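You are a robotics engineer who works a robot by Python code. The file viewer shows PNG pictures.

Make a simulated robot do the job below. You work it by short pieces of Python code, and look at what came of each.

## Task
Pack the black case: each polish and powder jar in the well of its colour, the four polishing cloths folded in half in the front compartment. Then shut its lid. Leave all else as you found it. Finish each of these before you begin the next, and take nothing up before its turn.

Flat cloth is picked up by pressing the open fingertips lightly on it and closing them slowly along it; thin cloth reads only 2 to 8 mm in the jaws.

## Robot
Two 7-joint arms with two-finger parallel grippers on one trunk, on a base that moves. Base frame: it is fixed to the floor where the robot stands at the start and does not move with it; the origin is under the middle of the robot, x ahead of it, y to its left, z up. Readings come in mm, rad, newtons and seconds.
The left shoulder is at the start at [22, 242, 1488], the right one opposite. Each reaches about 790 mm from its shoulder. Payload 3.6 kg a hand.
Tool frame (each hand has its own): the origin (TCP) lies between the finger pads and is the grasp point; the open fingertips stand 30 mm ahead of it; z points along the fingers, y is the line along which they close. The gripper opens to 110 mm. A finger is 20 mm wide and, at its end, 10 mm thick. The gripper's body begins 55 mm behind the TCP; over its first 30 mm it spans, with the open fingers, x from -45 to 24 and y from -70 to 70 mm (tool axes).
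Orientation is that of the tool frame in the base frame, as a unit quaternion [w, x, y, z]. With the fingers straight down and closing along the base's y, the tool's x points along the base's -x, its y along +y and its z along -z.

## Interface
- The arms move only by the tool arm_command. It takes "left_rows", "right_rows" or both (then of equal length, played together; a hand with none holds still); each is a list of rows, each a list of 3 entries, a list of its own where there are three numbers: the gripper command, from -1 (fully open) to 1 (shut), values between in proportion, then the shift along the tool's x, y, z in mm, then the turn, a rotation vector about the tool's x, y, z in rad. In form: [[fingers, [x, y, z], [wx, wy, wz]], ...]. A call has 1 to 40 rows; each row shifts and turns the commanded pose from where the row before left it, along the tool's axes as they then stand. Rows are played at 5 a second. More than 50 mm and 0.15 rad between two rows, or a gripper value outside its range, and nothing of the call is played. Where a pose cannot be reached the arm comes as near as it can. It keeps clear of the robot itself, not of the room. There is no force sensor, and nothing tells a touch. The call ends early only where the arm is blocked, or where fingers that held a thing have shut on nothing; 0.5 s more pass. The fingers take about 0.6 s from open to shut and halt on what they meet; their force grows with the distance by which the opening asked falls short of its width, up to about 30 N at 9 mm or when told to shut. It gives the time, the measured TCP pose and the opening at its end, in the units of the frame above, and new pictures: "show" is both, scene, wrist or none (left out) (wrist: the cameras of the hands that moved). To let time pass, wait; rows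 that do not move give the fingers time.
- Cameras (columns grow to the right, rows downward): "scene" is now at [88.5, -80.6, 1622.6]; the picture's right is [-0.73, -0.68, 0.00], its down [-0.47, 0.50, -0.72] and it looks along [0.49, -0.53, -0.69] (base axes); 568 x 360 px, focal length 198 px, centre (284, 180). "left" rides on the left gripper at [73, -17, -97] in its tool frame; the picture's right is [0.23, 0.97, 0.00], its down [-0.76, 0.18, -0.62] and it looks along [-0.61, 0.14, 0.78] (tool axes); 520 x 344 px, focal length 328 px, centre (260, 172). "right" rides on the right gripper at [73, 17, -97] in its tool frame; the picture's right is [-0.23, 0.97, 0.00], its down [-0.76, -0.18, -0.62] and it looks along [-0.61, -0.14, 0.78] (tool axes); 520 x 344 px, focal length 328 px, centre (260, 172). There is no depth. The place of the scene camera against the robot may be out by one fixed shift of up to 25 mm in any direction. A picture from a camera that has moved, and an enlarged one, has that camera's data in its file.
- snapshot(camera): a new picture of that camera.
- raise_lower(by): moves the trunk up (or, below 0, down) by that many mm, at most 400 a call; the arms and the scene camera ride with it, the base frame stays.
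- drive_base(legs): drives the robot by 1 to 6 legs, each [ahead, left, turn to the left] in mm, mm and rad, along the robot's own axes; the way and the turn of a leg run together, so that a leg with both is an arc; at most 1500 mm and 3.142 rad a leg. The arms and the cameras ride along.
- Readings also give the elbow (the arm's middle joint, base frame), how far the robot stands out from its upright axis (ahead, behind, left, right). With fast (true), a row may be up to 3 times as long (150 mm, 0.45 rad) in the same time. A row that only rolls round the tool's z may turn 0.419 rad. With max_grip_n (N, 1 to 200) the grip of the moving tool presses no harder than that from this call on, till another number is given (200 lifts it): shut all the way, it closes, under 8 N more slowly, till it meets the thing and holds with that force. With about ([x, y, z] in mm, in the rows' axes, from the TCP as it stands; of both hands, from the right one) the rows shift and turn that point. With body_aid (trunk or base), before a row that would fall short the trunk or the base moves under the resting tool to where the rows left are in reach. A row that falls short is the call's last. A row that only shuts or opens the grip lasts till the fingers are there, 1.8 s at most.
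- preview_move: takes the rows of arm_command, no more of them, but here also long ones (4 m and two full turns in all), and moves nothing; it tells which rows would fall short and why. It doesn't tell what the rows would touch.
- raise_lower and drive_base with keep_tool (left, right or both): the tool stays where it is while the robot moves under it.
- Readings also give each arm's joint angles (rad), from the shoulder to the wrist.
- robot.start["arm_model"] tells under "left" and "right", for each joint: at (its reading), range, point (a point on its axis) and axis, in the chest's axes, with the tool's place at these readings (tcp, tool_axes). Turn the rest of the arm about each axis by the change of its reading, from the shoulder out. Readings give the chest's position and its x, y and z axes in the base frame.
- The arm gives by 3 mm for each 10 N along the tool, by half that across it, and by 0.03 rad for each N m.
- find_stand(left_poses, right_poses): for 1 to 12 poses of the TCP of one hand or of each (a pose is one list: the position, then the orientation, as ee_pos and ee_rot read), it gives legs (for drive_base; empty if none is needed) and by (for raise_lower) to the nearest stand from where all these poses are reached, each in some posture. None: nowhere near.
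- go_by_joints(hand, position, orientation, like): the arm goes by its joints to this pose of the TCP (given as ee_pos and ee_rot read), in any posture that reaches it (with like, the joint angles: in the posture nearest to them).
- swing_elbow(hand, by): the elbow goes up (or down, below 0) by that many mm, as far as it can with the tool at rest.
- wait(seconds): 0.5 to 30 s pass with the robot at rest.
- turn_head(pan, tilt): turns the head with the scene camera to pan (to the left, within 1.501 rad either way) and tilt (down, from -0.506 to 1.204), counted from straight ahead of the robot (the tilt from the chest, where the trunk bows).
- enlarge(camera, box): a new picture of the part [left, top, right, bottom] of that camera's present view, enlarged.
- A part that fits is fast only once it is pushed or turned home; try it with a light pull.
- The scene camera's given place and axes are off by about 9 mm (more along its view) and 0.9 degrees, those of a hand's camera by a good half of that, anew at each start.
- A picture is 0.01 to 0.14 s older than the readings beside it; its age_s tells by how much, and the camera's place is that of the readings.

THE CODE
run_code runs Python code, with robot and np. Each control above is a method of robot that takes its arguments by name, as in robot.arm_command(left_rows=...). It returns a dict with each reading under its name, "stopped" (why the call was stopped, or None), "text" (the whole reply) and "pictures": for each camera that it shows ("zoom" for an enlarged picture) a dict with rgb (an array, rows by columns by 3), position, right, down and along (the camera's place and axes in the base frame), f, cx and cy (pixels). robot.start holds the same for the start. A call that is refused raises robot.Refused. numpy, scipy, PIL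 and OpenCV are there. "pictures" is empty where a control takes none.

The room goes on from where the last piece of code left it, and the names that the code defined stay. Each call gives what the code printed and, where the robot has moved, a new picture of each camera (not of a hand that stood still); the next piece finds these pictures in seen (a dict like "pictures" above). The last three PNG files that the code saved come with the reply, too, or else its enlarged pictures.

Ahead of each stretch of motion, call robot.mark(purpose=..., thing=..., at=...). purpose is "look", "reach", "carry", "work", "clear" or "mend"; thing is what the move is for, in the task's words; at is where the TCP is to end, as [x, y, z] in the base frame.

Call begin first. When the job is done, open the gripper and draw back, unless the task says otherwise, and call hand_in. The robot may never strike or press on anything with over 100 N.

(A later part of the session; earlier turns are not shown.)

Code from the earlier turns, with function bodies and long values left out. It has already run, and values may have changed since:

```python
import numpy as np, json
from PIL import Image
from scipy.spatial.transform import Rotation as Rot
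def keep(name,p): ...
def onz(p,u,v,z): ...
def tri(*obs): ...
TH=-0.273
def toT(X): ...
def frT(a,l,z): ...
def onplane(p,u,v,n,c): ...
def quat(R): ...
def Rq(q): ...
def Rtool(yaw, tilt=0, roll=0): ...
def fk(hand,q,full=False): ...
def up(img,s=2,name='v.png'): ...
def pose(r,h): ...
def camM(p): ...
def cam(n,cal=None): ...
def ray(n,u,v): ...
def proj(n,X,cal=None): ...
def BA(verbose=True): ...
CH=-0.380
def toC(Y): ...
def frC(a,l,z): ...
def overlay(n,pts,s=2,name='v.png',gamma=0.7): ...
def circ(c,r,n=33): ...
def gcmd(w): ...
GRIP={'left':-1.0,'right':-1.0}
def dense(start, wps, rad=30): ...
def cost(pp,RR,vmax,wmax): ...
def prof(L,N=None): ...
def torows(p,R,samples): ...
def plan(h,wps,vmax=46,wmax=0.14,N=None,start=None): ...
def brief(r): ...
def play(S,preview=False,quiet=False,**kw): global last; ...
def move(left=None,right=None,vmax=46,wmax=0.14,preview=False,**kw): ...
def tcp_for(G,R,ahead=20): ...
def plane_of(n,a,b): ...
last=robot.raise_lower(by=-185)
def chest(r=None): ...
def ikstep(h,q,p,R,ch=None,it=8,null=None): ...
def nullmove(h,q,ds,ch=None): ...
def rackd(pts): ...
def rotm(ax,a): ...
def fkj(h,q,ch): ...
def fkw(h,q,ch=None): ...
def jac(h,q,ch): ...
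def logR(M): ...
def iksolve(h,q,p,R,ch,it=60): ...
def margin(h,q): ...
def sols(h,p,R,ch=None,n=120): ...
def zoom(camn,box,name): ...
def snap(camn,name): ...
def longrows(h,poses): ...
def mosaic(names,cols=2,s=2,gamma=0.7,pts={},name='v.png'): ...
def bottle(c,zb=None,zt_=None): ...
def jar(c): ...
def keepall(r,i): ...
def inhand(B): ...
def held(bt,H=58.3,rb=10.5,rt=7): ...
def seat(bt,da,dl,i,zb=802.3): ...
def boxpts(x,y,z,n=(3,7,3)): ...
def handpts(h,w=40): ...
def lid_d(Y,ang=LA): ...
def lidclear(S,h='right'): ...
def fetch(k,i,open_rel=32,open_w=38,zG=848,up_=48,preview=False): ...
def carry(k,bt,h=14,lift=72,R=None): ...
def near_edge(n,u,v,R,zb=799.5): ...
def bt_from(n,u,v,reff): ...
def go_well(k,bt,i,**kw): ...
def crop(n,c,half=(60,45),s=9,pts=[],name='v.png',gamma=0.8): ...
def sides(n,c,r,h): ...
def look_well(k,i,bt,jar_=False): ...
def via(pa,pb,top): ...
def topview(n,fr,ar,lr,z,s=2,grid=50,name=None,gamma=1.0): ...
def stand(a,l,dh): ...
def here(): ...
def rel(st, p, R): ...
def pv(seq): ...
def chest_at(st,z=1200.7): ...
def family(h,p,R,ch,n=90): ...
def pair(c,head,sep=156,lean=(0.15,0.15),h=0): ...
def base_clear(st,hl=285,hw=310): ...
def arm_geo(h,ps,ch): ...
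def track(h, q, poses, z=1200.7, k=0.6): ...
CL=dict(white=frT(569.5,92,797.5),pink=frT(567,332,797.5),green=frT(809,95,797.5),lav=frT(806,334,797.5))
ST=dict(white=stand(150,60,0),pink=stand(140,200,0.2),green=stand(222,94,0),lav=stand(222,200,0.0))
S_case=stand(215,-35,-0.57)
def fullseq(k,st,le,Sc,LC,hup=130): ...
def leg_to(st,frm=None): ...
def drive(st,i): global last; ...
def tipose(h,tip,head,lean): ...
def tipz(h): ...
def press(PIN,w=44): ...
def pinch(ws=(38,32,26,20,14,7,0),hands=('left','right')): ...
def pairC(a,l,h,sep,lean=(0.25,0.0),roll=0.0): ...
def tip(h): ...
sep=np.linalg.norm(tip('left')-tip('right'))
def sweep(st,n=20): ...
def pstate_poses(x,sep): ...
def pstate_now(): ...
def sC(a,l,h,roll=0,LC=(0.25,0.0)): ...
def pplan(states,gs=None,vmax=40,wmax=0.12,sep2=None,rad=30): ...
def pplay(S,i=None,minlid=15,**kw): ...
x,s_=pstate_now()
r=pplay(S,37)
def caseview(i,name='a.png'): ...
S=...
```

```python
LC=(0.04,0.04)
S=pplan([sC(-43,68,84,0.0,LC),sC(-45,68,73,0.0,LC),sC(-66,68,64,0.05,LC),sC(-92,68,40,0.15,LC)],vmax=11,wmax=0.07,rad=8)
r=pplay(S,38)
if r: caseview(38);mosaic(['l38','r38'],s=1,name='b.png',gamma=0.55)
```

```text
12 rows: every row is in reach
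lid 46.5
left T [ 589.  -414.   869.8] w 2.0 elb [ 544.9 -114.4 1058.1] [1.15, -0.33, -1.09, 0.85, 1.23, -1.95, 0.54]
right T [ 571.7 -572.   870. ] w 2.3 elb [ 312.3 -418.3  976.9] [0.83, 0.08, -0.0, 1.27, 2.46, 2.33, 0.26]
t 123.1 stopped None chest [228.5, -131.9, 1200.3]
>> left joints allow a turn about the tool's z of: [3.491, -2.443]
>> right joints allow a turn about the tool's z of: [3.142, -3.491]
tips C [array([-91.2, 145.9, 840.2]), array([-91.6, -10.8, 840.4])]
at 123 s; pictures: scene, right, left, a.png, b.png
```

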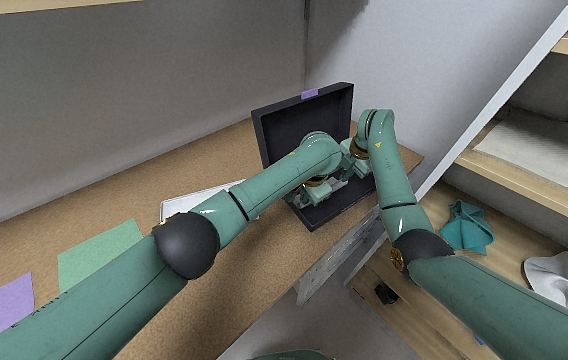

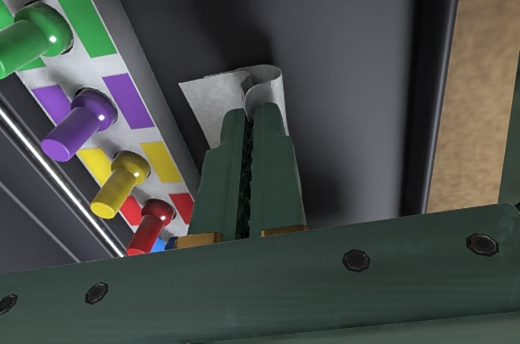

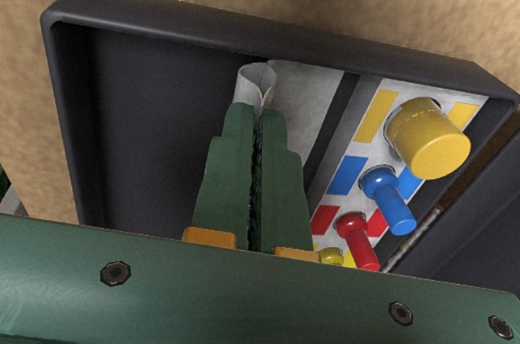

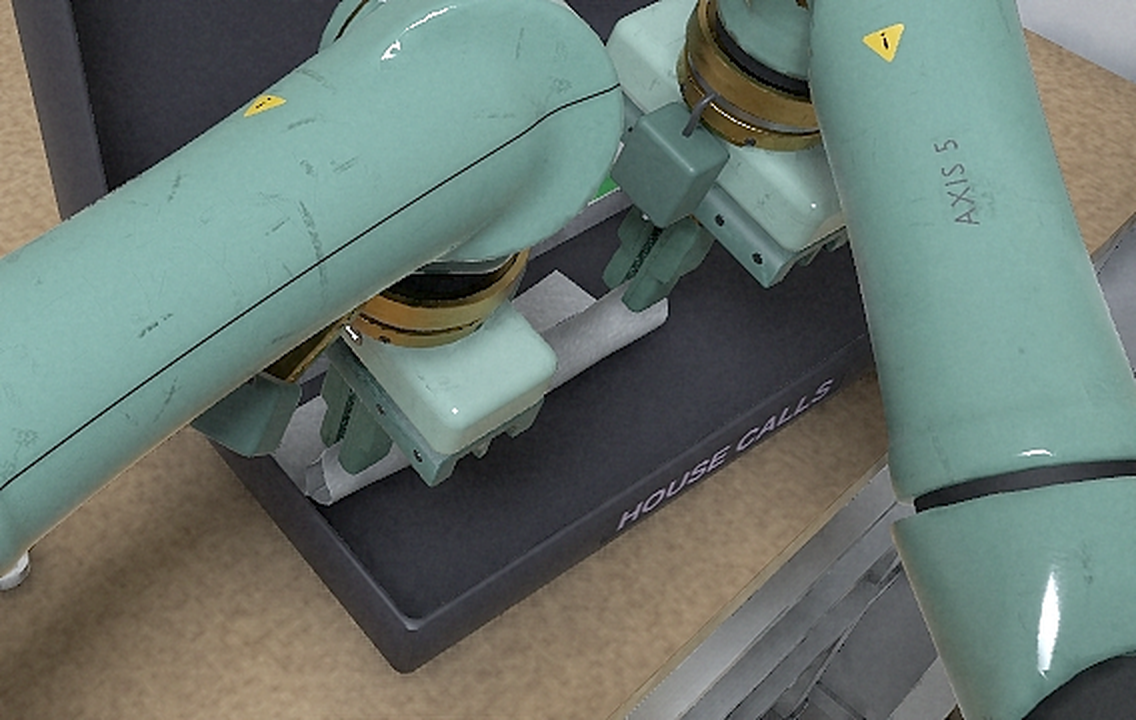

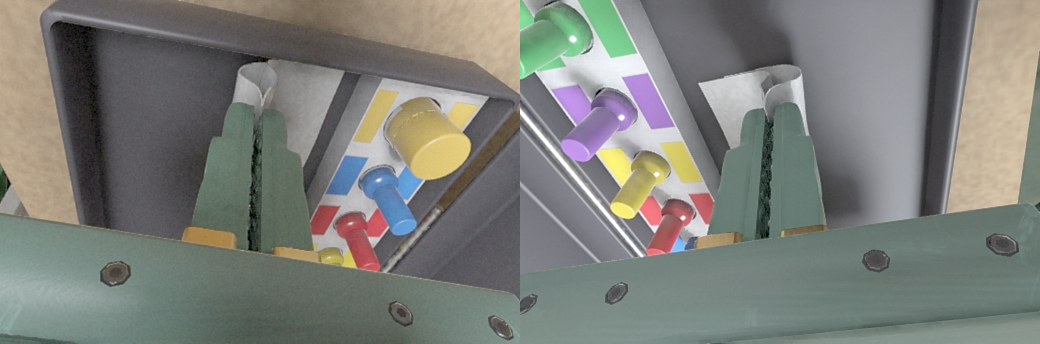

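```python
S=pplan([sC(-112,68,24,0.28,LC),sC(-123,68,8,0.35,LC)],vmax=12,wmax=0.08,rad=8)
r=pplay(S,39)
if r: caseview(39);mosaic(['l39','r39'],s=1,name='b.png',gamma=0.55)
```

```text
7 rows: every row is in reach
lid 103.8
left T [ 551.7 -409.7  836.5] w 2.0 elb [ 524.7 -108.5 1030.1] [1.05, -0.34, -1.27, 0.96, 1.04, -1.93, 0.7]
right T [ 533.8 -567.5  839.5] w 2.3 elb [ 283.2 -363.1  931. ] [0.6, -0.04, 0.26, 1.53, 2.49, 2.15, 0.14]
t 124.9 stopped None chest [228.1, -131.6, 1199.8]
>> left joints allow a turn about the tool's z of: [3.84, -1.222]
>> right joints allow a turn about the tool's z of: [1.745, -3.491]
tips C [array([-123.1,  146. ,  808.4]), array([-124.1,  -10.4,  811.3])]
at 125 s; pictures: scene, right, left, a.png, b.png
```

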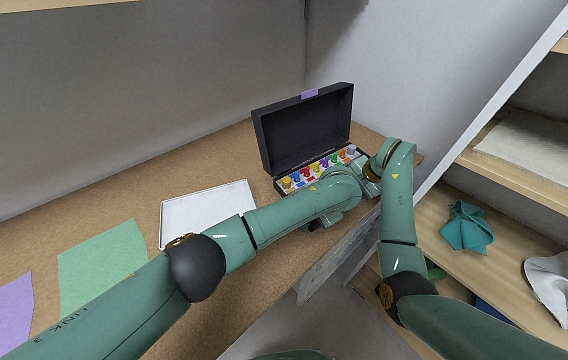

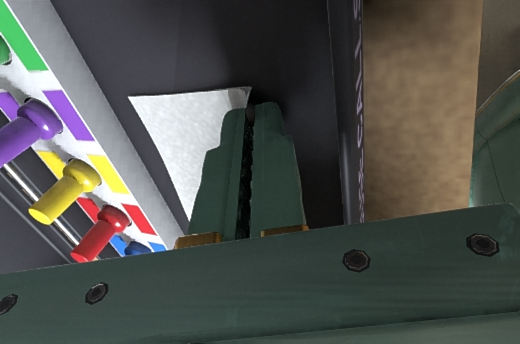

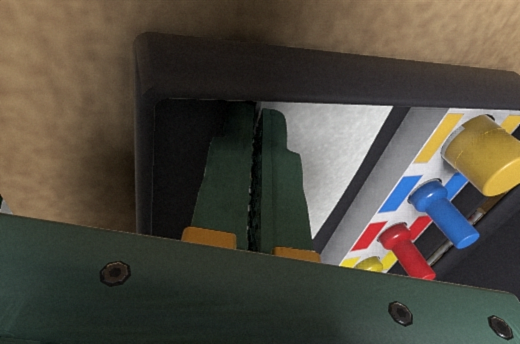

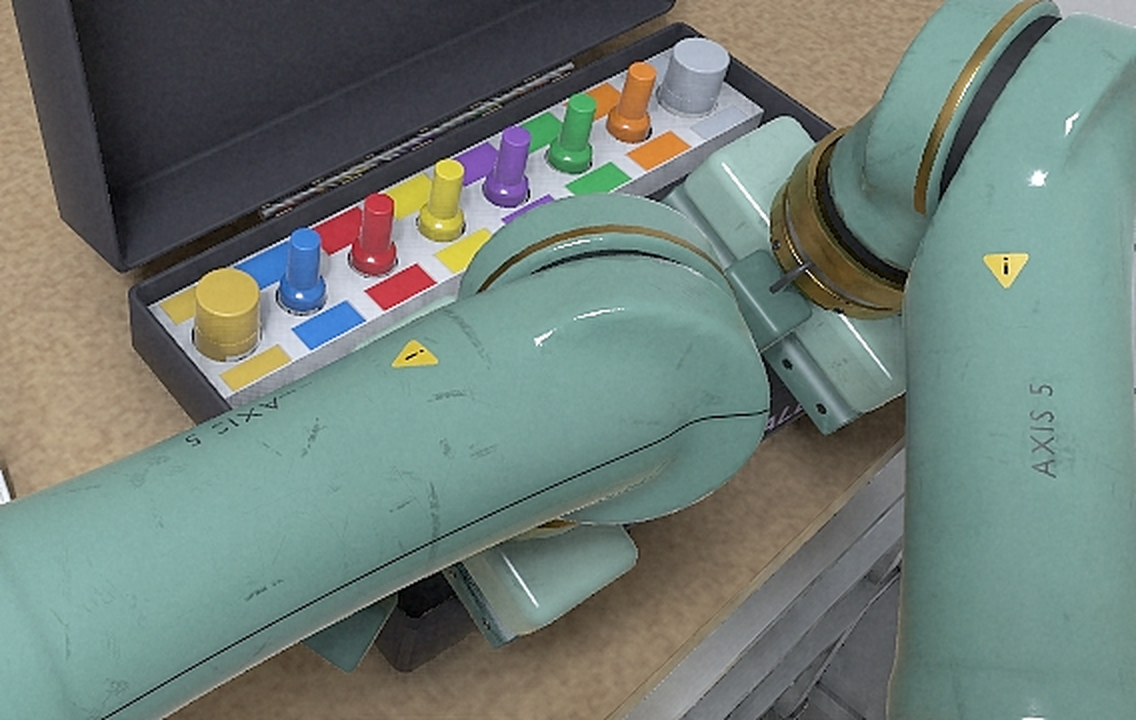

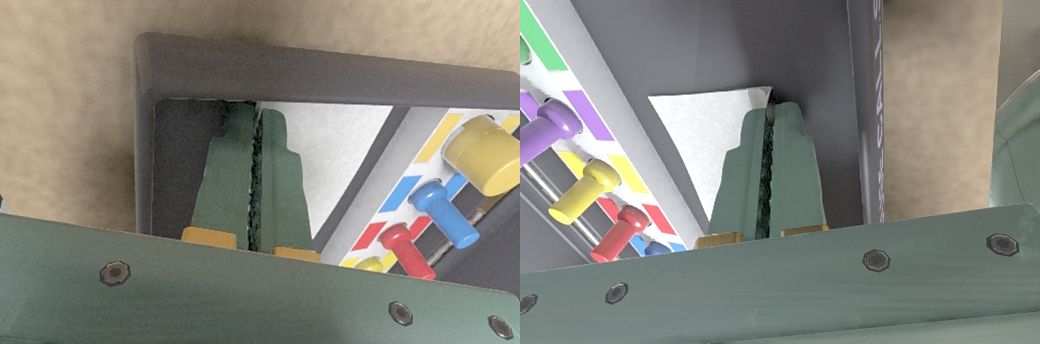

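```python
def release(i,name,w=13,up_=62):
    robot.mark(purpose='clear',thing=name,at=list(pose(last,'right')[0]+[0,0,up_]))
    S={}
    for h in('left','right'):
        p,R=pose(last,h);z=R[:,2]
        S[h]=[(p,R,gcmd(w))]+[(p-z*d,R,gcmd(w)) for d in(6,16,30)]+[(p-z*38+[0,0,12],R,gcmd(w+8)),(p-z*40+[0,0,up_-38],R,gcmd(w+16))]
    return pplay(S,i)
r=release(40,'white polishing cloth')
if r:
    mosaic(['l40','r40'],s=1,name='b.png',gamma=0.55)
    a=topview('l40',frC,(-180,0),(-80,190),803,2,gamma=0.6);b=topview('r40',frC,(-180,0),(-80,190),803,2,gamma=0.6);Image.fromarray(np.hstack([np.array(a),np.array(b)])).save('a.png')
```

```text
6 rows: every row is in reach
lid 140.9
left T [ 538.6 -406.4  898.7] w 29.2 elb [ 531.3 -109.8 1038.1] [1.08, -0.34, -1.18, 1.14, 1.2, -2.24, 0.88]
right T [ 520.9 -567.4  898.6] w 28.9 elb [ 270.5 -394.6  937.2] [0.63, 0.07, 0.15, 1.69, 2.43, 2.46, 0.08]
t 126.8 stopped None chest [228.4, -132.1, 1199.8]
>> left joints allow a turn about the tool's z of: [3.84, -1.047]
>> right joints allow a turn about the tool's z of: [3.316, -3.491]
tips C [array([-136.5,  147.9,  870.5]), array([-137. ,  -11.7,  870.4])]
at 127 s; pictures: scene, right, left, b.png, a.png
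```

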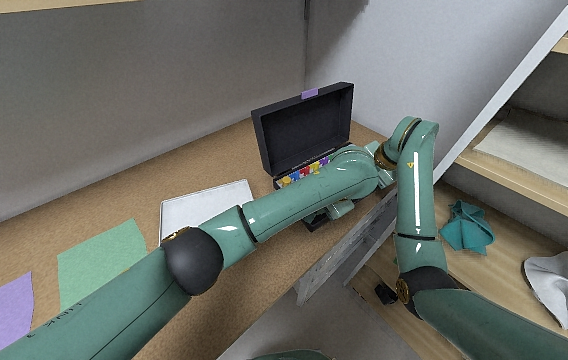

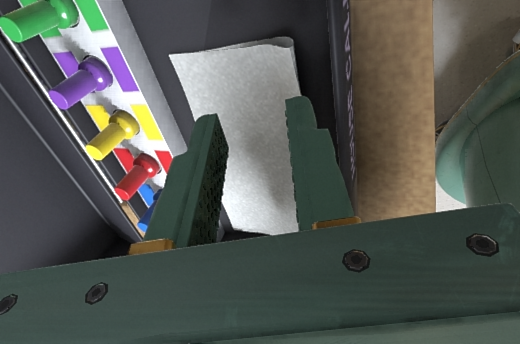

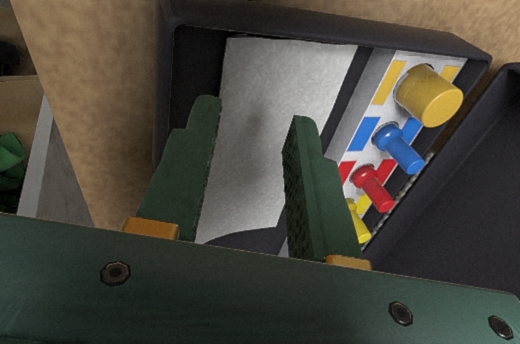

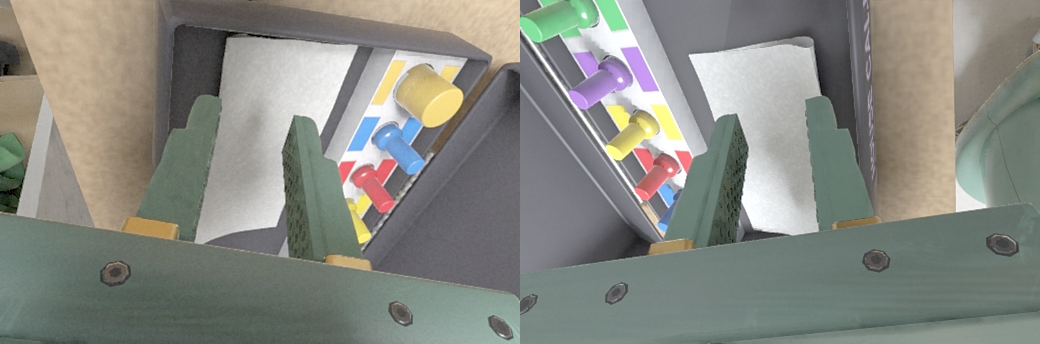

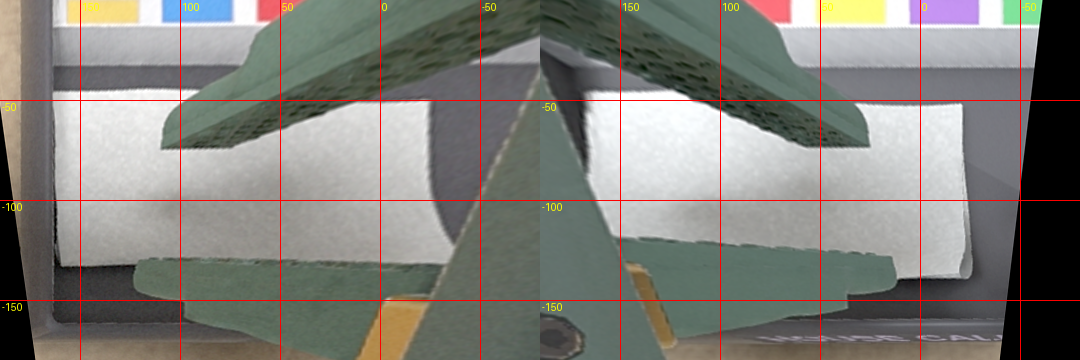

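```python
def sR(x,y,z,lean=0.05,st=None):
    o,h=st or here();c=o+Rot.from_euler('z',h).as_matrix()@np.array([x,y,z]);return np.array([*c,h,lean,lean,0.0])
ST['green']=stand(222,85,0)
robot.mark(purpose='reach',thing='green polishing cloth',at=list(tipose('right',frT(809,16,797),TH,0.05)[0]))
S=pplan([sR(470,10,866)],gs=[gcmd(44)],sep2=157,vmax=46)
r=pplay(S,41)
if r:
    caseview(41);print(sweep(ST['green']))
    print(pv([(ST['green'],pair(CL['green'],TH,lean=(0.05,0.05),h=h_)) for h_ in(30,0,125)]))
```

```text
7 rows: every row is in reach
lid 111.0
left T [ 656.1 -218.7  896.3] w 42.5 elb [ 639.1   64.7 1001.2] [0.94, 0.32, -0.9, 1.7, 1.82, -2.44, 0.36]
right T [ 568.5 -352.8  897.2] w 44.1 elb [ 305.3 -407.8  963.8] [0.79, 0.12, -0.67, 1.68, 2.43, 2.87, 1.1]
t 128.7 stopped None chest [228.5, -132.0, 1199.9]
>> left joints allow a turn about the tool's z of: [3.491, -2.793]
>> right joints allow a turn about the tool's z of: [1.92, -4.363]
tips C [array([-50.8, 347. , 866.3]), array([-122.1,  207. ,  867.2])]
{'base': np.float64(28.0), 'lid': np.float64(109.0), 'rack': np.float64(203.0)}
every row is in reach
at 129 s; pictures: scene, right, left, a.png
```

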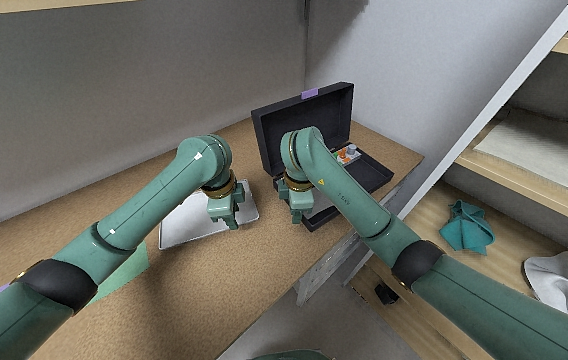

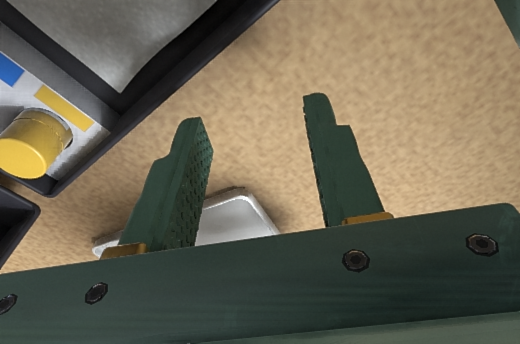

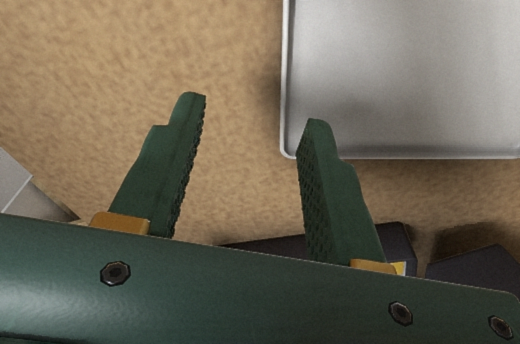

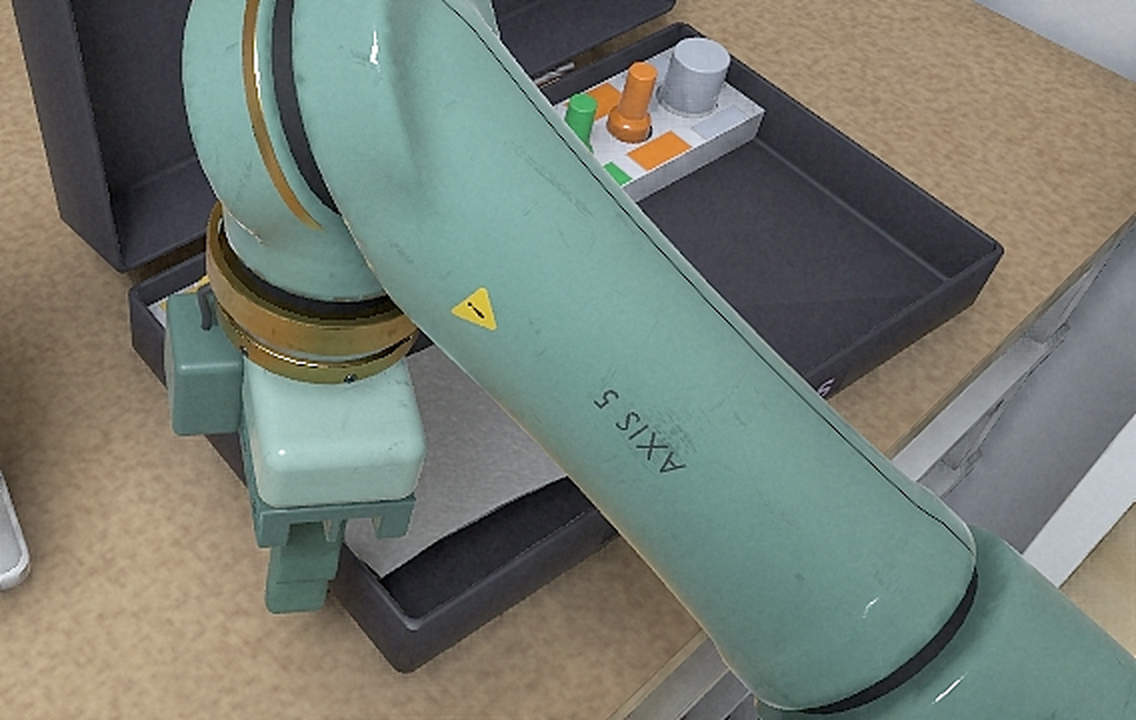

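```python
drive(ST['green'],42);snap('left','l42');snap('right','r42')
def views(i,ar,lr,z=798,fr=frT,s=1.6,gamma=1.0,name='v.png'):
    Image.fromarray(np.hstack([np.array(topview(c+str(i),fr,ar,lr,z,s,gamma=gamma)) for c in 'slr'])).save(name)
views(42,(680,930),(-40,230));caseview(42)
```

```text
left T [690.5 178.  896.2] w 42.5 elb [ 520.1  405.2 1000.9] [0.94, 0.32, -0.91, 1.7, 1.82, -2.44, 0.37]
right T [691.3  18.1 897.3] w 44.1 elb [ 501.  -172.2  964. ] [0.79, 0.12, -0.67, 1.68, 2.43, 2.86, 1.1]
t 131.0 stopped None chest [285.0, 9.6, 1199.9]
stand [223.4  84.4   0. ] 0.008 [530.0, 320.0, 390.0, 330.0]
Traceback (most recent call last):
  File "code71", line 5, in <module>
    views(42,(680,930),(-40,230));caseview(42)
                                  ~~~~~~~~^^^^
  File "code65", line 35, in caseview
    uv=proj('s%d'%i,frC(-90,20,810));zoom('scene',[uv[0]-70,uv[1]-50,uv[0]+70,uv[1]+50],'s%da'%i);overlay('s%da'%i,[],name=name,gamma=0.8)
                                     ~~~~^^^^^^^^^^^^^^^^^^^^^^^^^^^^^^^^^^^^^^^^^^^^^^^^^^^^^^^^
  File "code22", line 3, in zoom
    a=robot.enlarge(camera=camn,box=[int(round(b)) for b in box]);CAM[name]=camn;return keep(name,a['pictures']['zoom'])
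Refused: 571 is not a number from 0 to 568
at 131 s; pictures: scene, right, left, v.png
```

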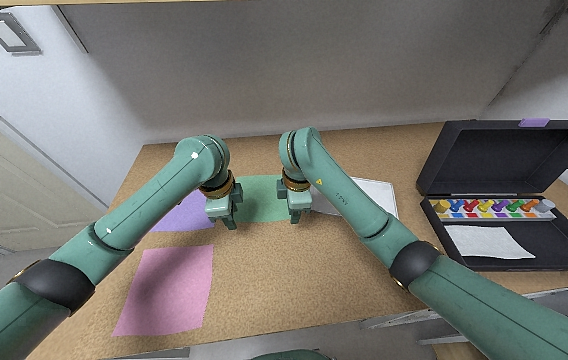

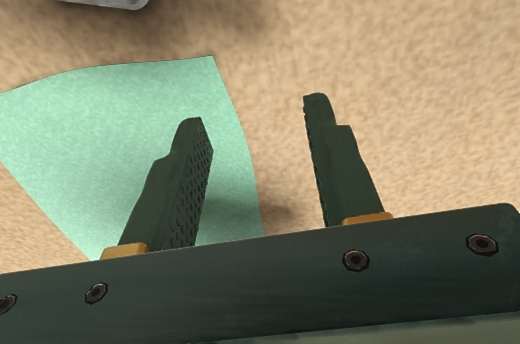

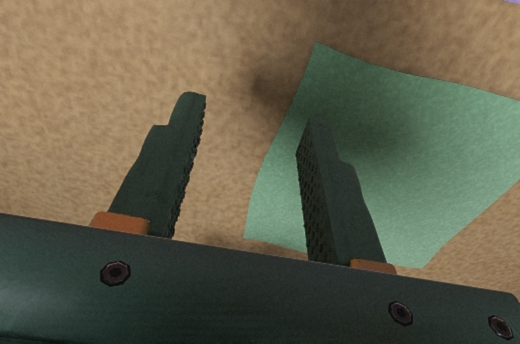

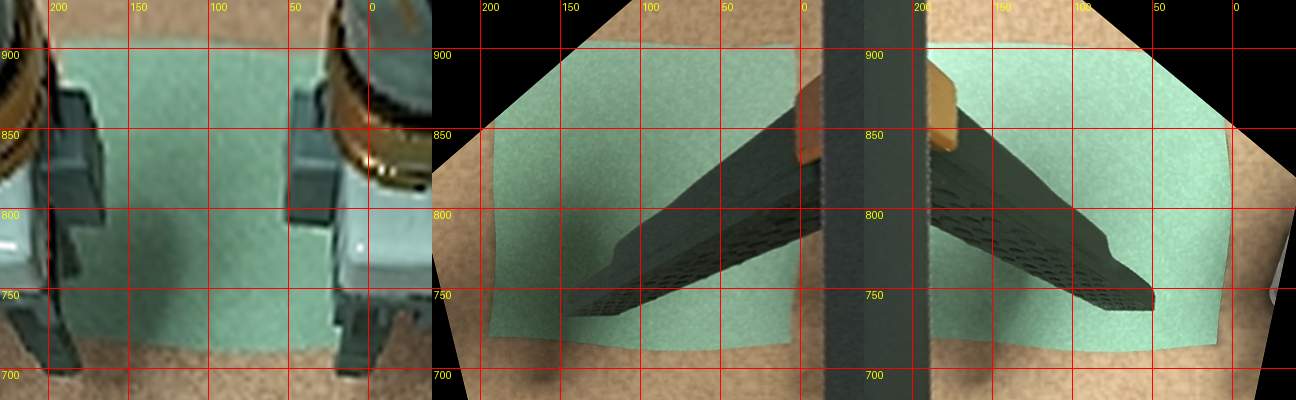

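```python
def caseview(i,name='a.png'):
    uv=proj('s%d'%i,frC(-90,20,810));u=np.clip(uv[0],70,498);v=np.clip(uv[1],50,310);zoom('scene',[u-70,v-50,u+70,v+50],'s%da'%i);overlay('s%da'%i,[],name=name,gamma=0.8)
def reach_press(PIN,i,w=44):
    N=max(len(plan(h,[(PIN[h][0]+[0,0,22],PIN[h][1],gcmd(w))],vmax=44)) for h in PIN)
    S={}
    for h in PIN:
        p,R=PIN[h];p0=pose(last,h)[0];mid=p+(p0-p)*[0.15,0.15,0]+[0,0,40]
        S[h]=plan(h,[(mid,R,gcmd(w),40),(p+[0,0,9],R,gcmd(w))],N=N+1)+[(p+[0,0,3.5],R,gcmd(w)),(p,R,gcmd(w))]
    pvw=play(S,preview=True)
    if 'every row is in reach' not in pvw['text']: return None
    r=play(S,show='wrist');keepall(r,i);d=[tipz(h)-((PIN[h][0]+30*PIN[h][1][:,2])[2]-10*abs(PIN[h][1][2,0])) for h in PIN];print('held short by',np.round(d,1),[toT(tip(h)) for h in PIN]);return d
def pinch(i,ws=(39,34,29,24,19,14,8,0)):
    S={h:[(pose(last,h)[0]+[0,0,0.1*(j+1)],pose(last,h)[1],gcmd(w)) for j,w in enumerate(ws)] for h in('left','right')}
    for h in S: S[h].append(S[h][-1])
    r=play(S,show='both');keepall(r,i);return r
PIN={'left':tipose('left',frT(812,174.5,795.5),TH,0.05),'right':tipose('right',frT(807.5,17.5,795.5),TH,0.05)}
d=reach_press(PIN,43)
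if d is not None and 1.5<min(d) and max(d)<7: r=pinch(44)
```

```text
8 rows: every row is in reach
left T [812.2 175.5 828.7] w 42.5 elb [ 554.9  317.4 1033.1] [1.09, 0.03, -0.8, 0.85, 1.3, -1.92, -0.41]
right T [807.2  16.1 828.6] w 43.7 elb [ 531.5  -80.8 1009.1] [0.94, -0.22, -0.21, 0.87, 2.48, 2.08, 1.18]
t 132.9 stopped None chest [283.8, 9.7, 1200.2]
>> left joints allow a turn about the tool's z of: [2.618, -3.84]
>> right joints allow a turn about the tool's z of: [1.92, -4.363]
held short by [2.7 2.6] [array([812.2, 173.9, 798.7]), array([807.3,  17.7, 798.6])]
left T [812.2 175.1 828.6] w 2.0 elb [ 555.1  316.5 1032.9] [1.09, 0.03, -0.8, 0.85, 1.3, -1.92, -0.41]
right T [807.3  16.  828.5] w 2.3 elb [ 531.5  -81.6 1008.1] [0.94, -0.22, -0.2, 0.88, 2.48, 2.09, 1.17]
t 155.1 stopped None chest [284.3, 9.5, 1199.9]
>> left joints allow a turn about the tool's z of: [2.618, -3.84]
>> right joints allow a turn about the tool's z of: [1.92, -4.363]
at 155 s; pictures: scene, right, left
```

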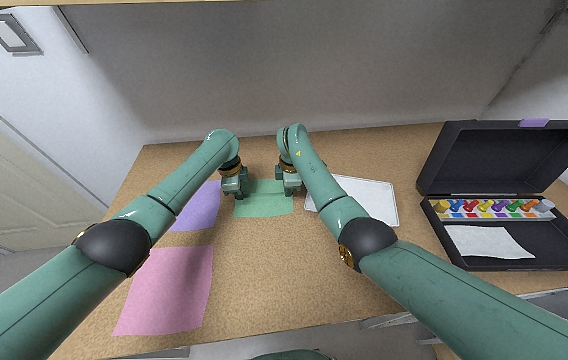

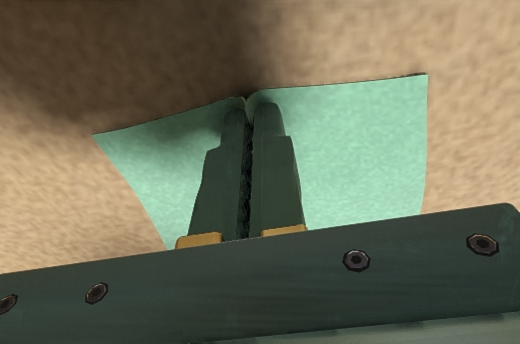

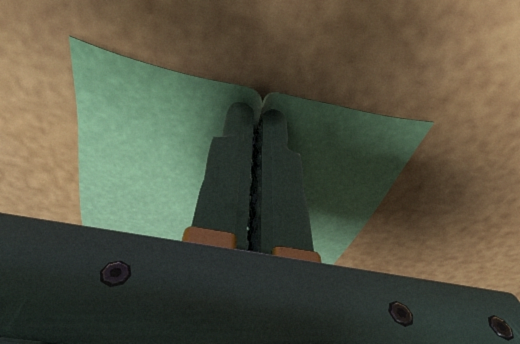

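```python
def lift(i,name,relxy=(490,10),h=128):
    x,s_=pstate_now();e=sR(*relxy,798.7+h)
    robot.mark(purpose='work',thing=name+' (fold in half)',at=list(pstate_poses(e,s_)['right'][0]))
    up=x.copy();up[2]+=h-8
    if np.linalg.norm(e[:2]-x[:2])<25: e=x.copy();e[2]+=h;S=pplan([e],vmax=24)
    else: S=pplan([up,e],vmax=26,rad=40)
    r=pplay(S,i)
    if r: zoom('scene',[180,140,340,270],'s%da'%i);overlay('s%da'%i,[],name='a.png',gamma=1)
    return r
r=lift(45,'green polishing cloth',(500,10));print(sweep(S_case))
```

```text
10 rows: every row is in reach
lid 308.4
left T [721.6 178.8 955.9] w 2.0 elb [ 556.2  409.1 1055.9] [1.17, 0.34, -0.98, 1.62, 2.0, -2.43, 0.39]
right T [722.6  18.3 954.4] w 2.3 elb [ 547.4 -182.1 1016.1] [1.02, 0.16, -0.75, 1.59, 2.62, 2.88, 1.17]
t 157.5 stopped None chest [284.8, 9.1, 1200.0]
>> left joints allow a turn about the tool's z of: [3.491, -2.793]
>> right joints allow a turn about the tool's z of: [1.745, -4.363]
tips C [array([-27.1, 749. , 925.9]), array([ -9.2, 592.5, 924.4])]
{'base': np.float64(27.0), 'lid': np.float64(94.0), 'rack': np.float64(175.0)}
at 158 s; pictures: scene, right, left, a.png
```

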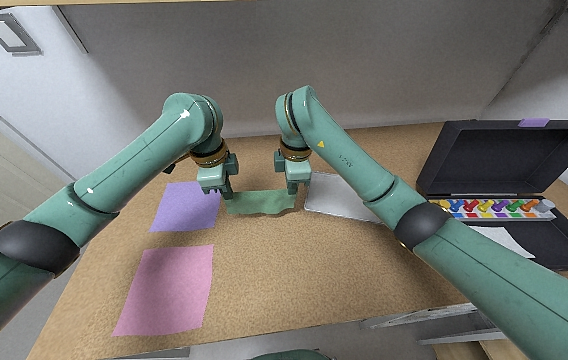

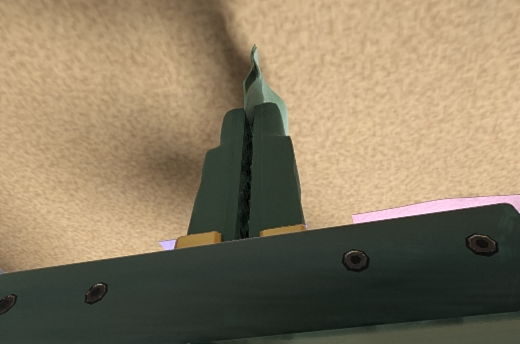

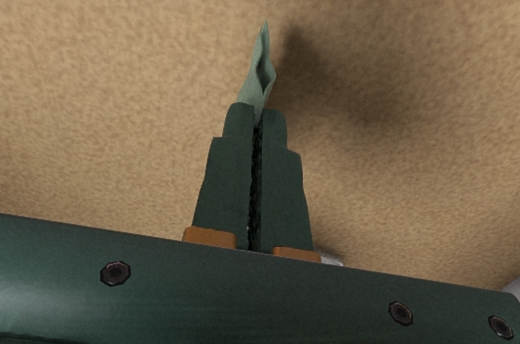

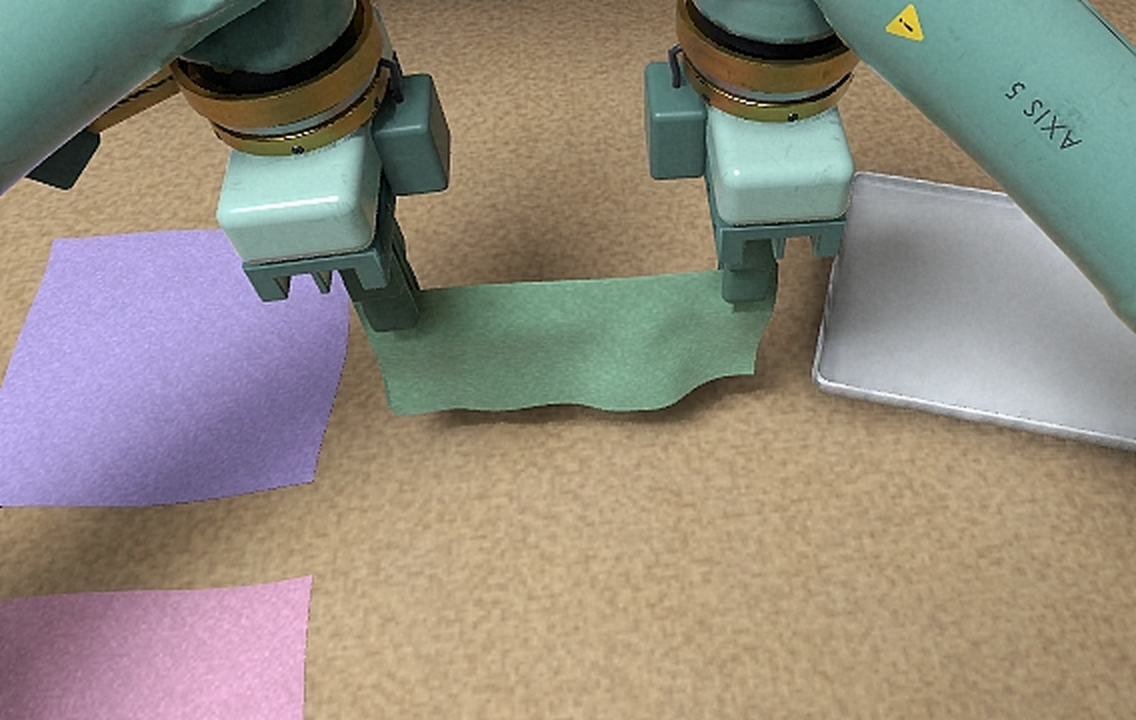

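```python
def to_case(i,name,hb=0,l=68):
    x,s_=pstate_now()
    robot.mark(purpose='carry',thing=name,at=list(pstate_poses(sC(-124,l,10+hb,0.35,LC),s_)['right'][0]))
    drive(S_case,i)
    S=pplan([sC(-62,l,123,0,LC),sC(-45,l,90+hb,0,LC)],rad=20);r=pplay(S,i+1)
    if r: caseview(i+1);mosaic(['l%d'%(i+1),'r%d'%(i+1)],s=1,name='b.png',gamma=0.55)
    return r
r=to_case(46,'green polishing cloth',2)
```

```text
left T [ 684.1 -227.3  955.3] w 2.0 elb [ 670.4   57.  1055.8] [1.17, 0.34, -0.98, 1.62, 2.0, -2.43, 0.39]
right T [ 598.  -362.1  955. ] w 2.3 elb [ 341.8 -434.1 1017.9] [1.03, 0.15, -0.76, 1.58, 2.63, 2.88, 1.17]
t 160.0 stopped None chest [230.5, -125.9, 1200.1]
stand [214.1 -31.8   0. ] -0.567 [560.0, 300.0, 390.0, 340.0]
9 rows: every row is in reach
lid 50.3
left T [ 639.2 -418.5  922.4] w 2.0 elb [ 547.3 -137.5 1141. ] [1.46, -0.42, -1.22, 0.37, 1.65, -1.79, 0.21]
right T [ 622.4 -576.5  922.5] w 2.3 elb [ 373.1 -439.6 1069. ] [1.19, 0.06, -0.15, 0.78, 2.48, 2.33, 0.32]
t 163.1 stopped None chest [230.9, -125.9, 1199.7]
>> left joints allow a turn about the tool's z of: [3.142, -2.793]
>> right joints allow a turn about the tool's z of: [2.793, -3.491]
tips C [array([-45.5, 146.8, 892.4]), array([-45.3,  -9.9, 892.5])]
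at 163 s; pictures: scene, right, left, a.png, b.png
```

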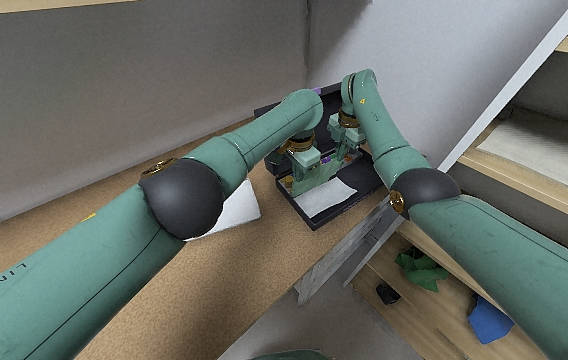

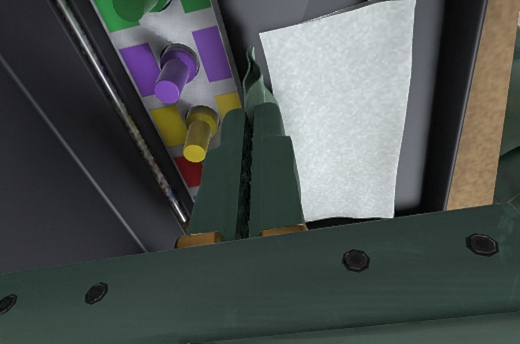

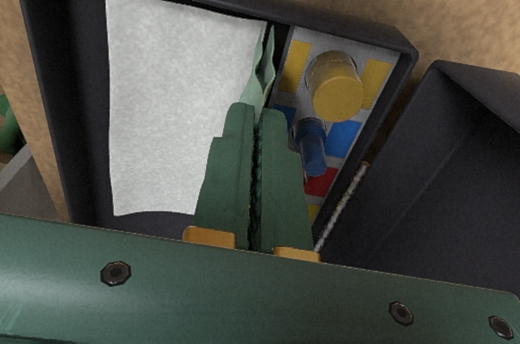

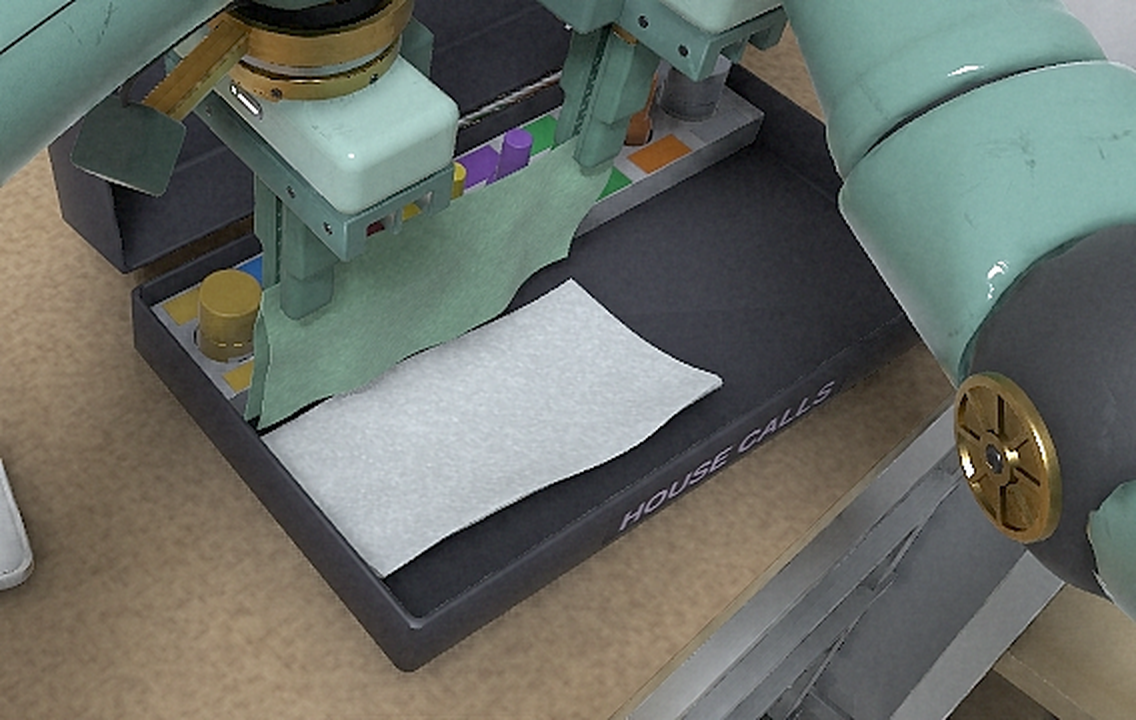

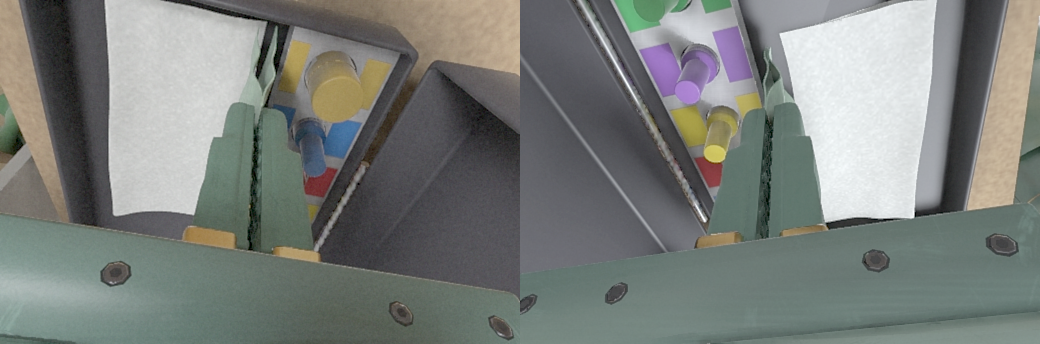

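```python
for o in ([('l47',114,215),('s47a',361,190.5)],[('r47',394,218),('s47a',192,288)],[('r47',260,33),('s47a',285.5,139.5)]):
    Y,e=tri(*o);print(toC(Y),e)
def lay(i,hb,he,l=68,ae=-124):
    S=pplan([sC(-46,l,73+hb,0.0,LC),sC(-67,l,64+hb,0.05,LC),sC(-93,l,41+(hb+he-8)/2,0.17,LC),sC(-113,l,16+he,0.28,LC),sC(ae,l,he,0.35,LC)],vmax=13,wmax=0.08,rad=8)
    r=pplay(S,i)
    if r: mosaic(['l%d'%i,'r%d'%i],s=1,name='b.png',gamma=0.55)
    return r
r=lay(48,2,14)
```

```text
[-140.2  -25.3  816.7] [0.7, 0.7]
[-136.5  164.3  816.5] [0.5, 0.5]
[-50.7 -20.7 804.4] [0.5, 0.5]
12 rows: every row is in reach
lid 48.4
left T [ 550.8 -409.9  843. ] w 2.0 elb [ 552.  -127.9 1113.9] [1.43, -0.37, -1.88, 0.92, 1.59, -1.56, 0.8]
right T [ 533.3 -568.7  842.9] w 2.3 elb [ 283.9 -361.8  934.1] [0.61, -0.03, 0.27, 1.53, 2.5, 2.16, 0.13]
t 166.9 stopped None chest [230.6, -125.7, 1200.5]
>> left joints allow a turn about the tool's z of: [3.665, -2.094]
>> right joints allow a turn about the tool's z of: [1.92, -3.316]
tips C [array([-124.1,  145.8,  814.8]), array([-124.4,  -11.5,  814.8])]
at 167 s; pictures: scene, right, left, b.png
```

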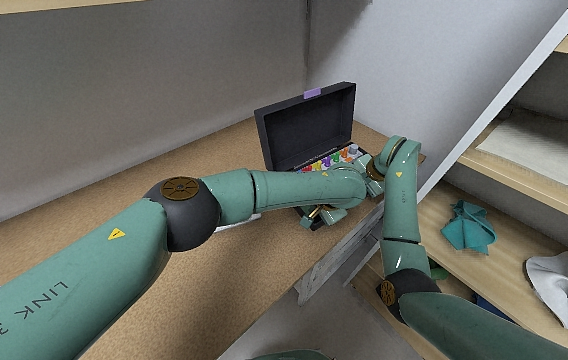

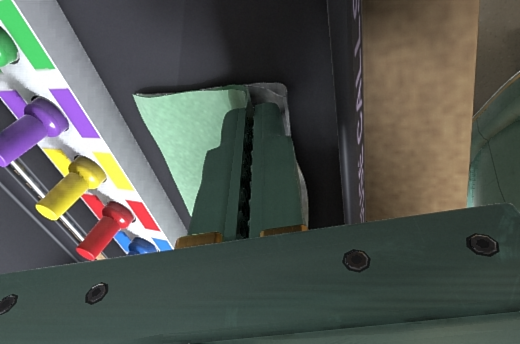

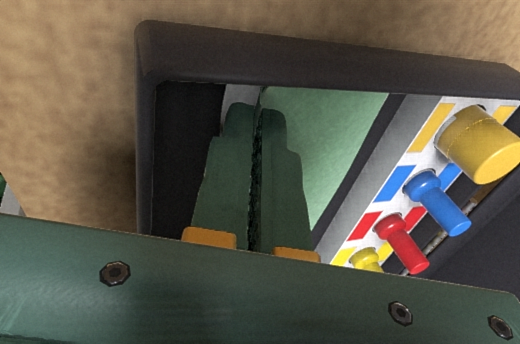

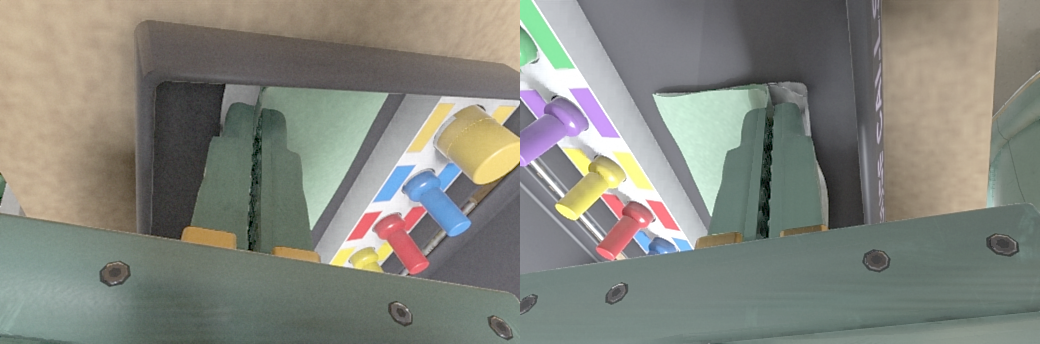

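```python
def stackview(i,z=808):
    mosaic(['l%d'%i,'r%d'%i],s=1,name='b.png',gamma=0.55)
    a=topview('l%d'%i,frC,(-180,0),(-80,190),z,2,gamma=0.6);b=topview('r%d'%i,frC,(-180,0),(-80,190),z,2,gamma=0.6);Image.fromarray(np.hstack([np.array(a),np.array(b)])).save('a.png')
r=release(49,'green polishing cloth',up_=56)
if r: stackview(49);zoom('right',[150,15,330,135],'r49a');overlay('r49a',[],name='c.png')
```

```text
6 rows: every row is in reach
lid 143.0
left T [ 537.8 -405.9  897.9] w 28.9 elb [ 570.2 -125.9 1146.8] [1.55, -0.33, -1.82, 1.1, 1.7, -1.7, 0.93]
right T [ 519.7 -567.4  898.4] w 29.6 elb [ 271.4 -390.3  938.1] [0.63, 0.08, 0.18, 1.67, 2.44, 2.45, 0.07]
t 168.8 stopped None chest [230.6, -125.7, 1200.4]
>> left joints allow a turn about the tool's z of: [3.84, -2.094]
>> right joints allow a turn about the tool's z of: [2.793, -3.316]
tips C [array([-137.4,  148.2,  869.7]), array([-138. ,  -11.7,  870.3])]
at 169 s; pictures: scene, right, left, b.png, a.png, c.png
```

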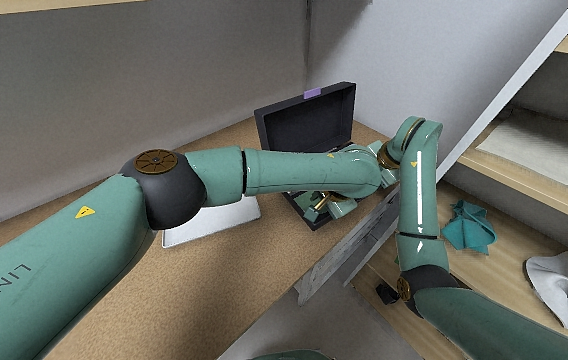

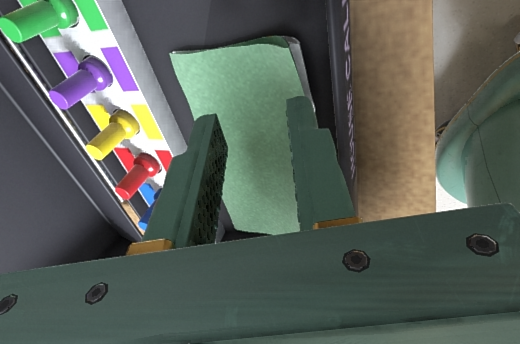

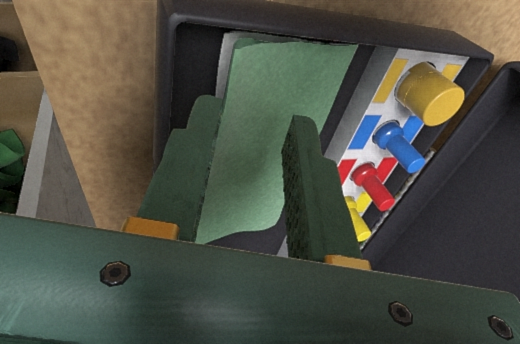

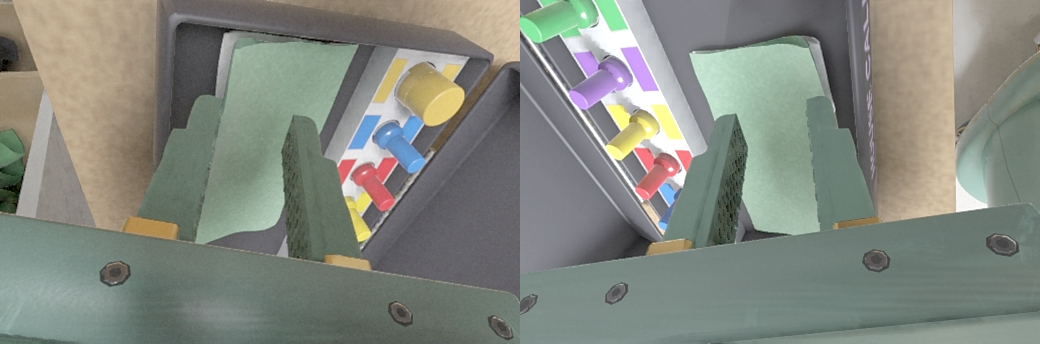

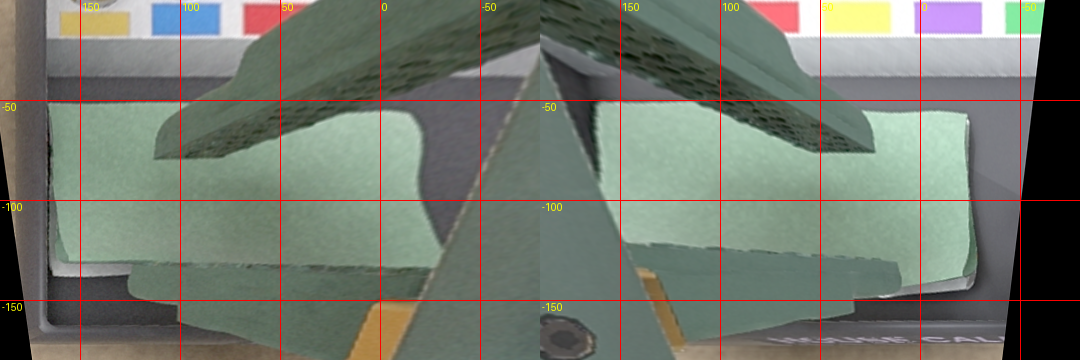

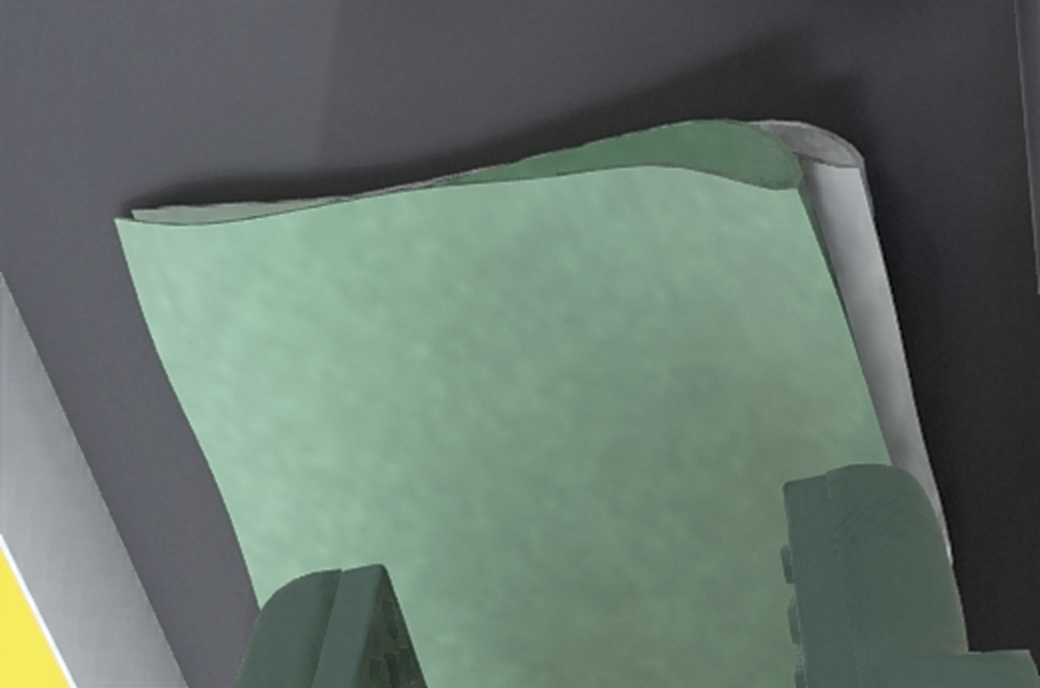

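```python
ST['lav']=stand(222,208,0);LL=(0.05,0.12)
robot.mark(purpose='reach',thing='lavender polishing cloth',at=list(tipose('right',frT(804,255,797),TH,0.05)[0]))
print(base_clear(ST['lav']))
for le in((0.05,0.05),(0.05,0.12),(0.05,0.2)):
    print(le,pv([(here(),pstate_poses(sR(480,10,866),157))]+[(ST['lav'],pair(CL['lav'],TH,lean=le,h=h_)) for h_ in(40,-3,120)]))
for st in (stand(222,215,0.06),stand(232,215,0.0)):
    print(base_clear(st),pv([(here(),pstate_poses(sR(480,10,866),157))]+[(st,pair(CL['lav'],TH,lean=(0.05,0.05),h=h_)) for h_ in(40,-3,120)]))
```

```text
{'drawers': 248, 'rack': 508, 'leg': 14}
(0.05, 0.05) right hand would fall short: row 3 (row 3: joint 2, 5 at its end (1 is at the shoulder); short by 39.0 mm and 0.0 rad; another posture of the arm reaches the last pose; with body_aid the robot looks for a place from which the rows are in reach)
(0.05, 0.12) right hand would fall short: row 3 (row 3: joint 2, 5 at its end (1 is at the shoulder); short by 9.0 mm and 0.0 rad; another posture of the arm reaches the last pose; with body_aid the robot looks for a place from which the rows are in reach)
(0.05, 0.2) every row is in reach
{'drawers': 268, 'rack': 499, 'leg': -8} every row is in reach
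{'drawers': 255, 'rack': 515, 'leg': 7} every row is in reach
at 169 s; pictures: scene
```

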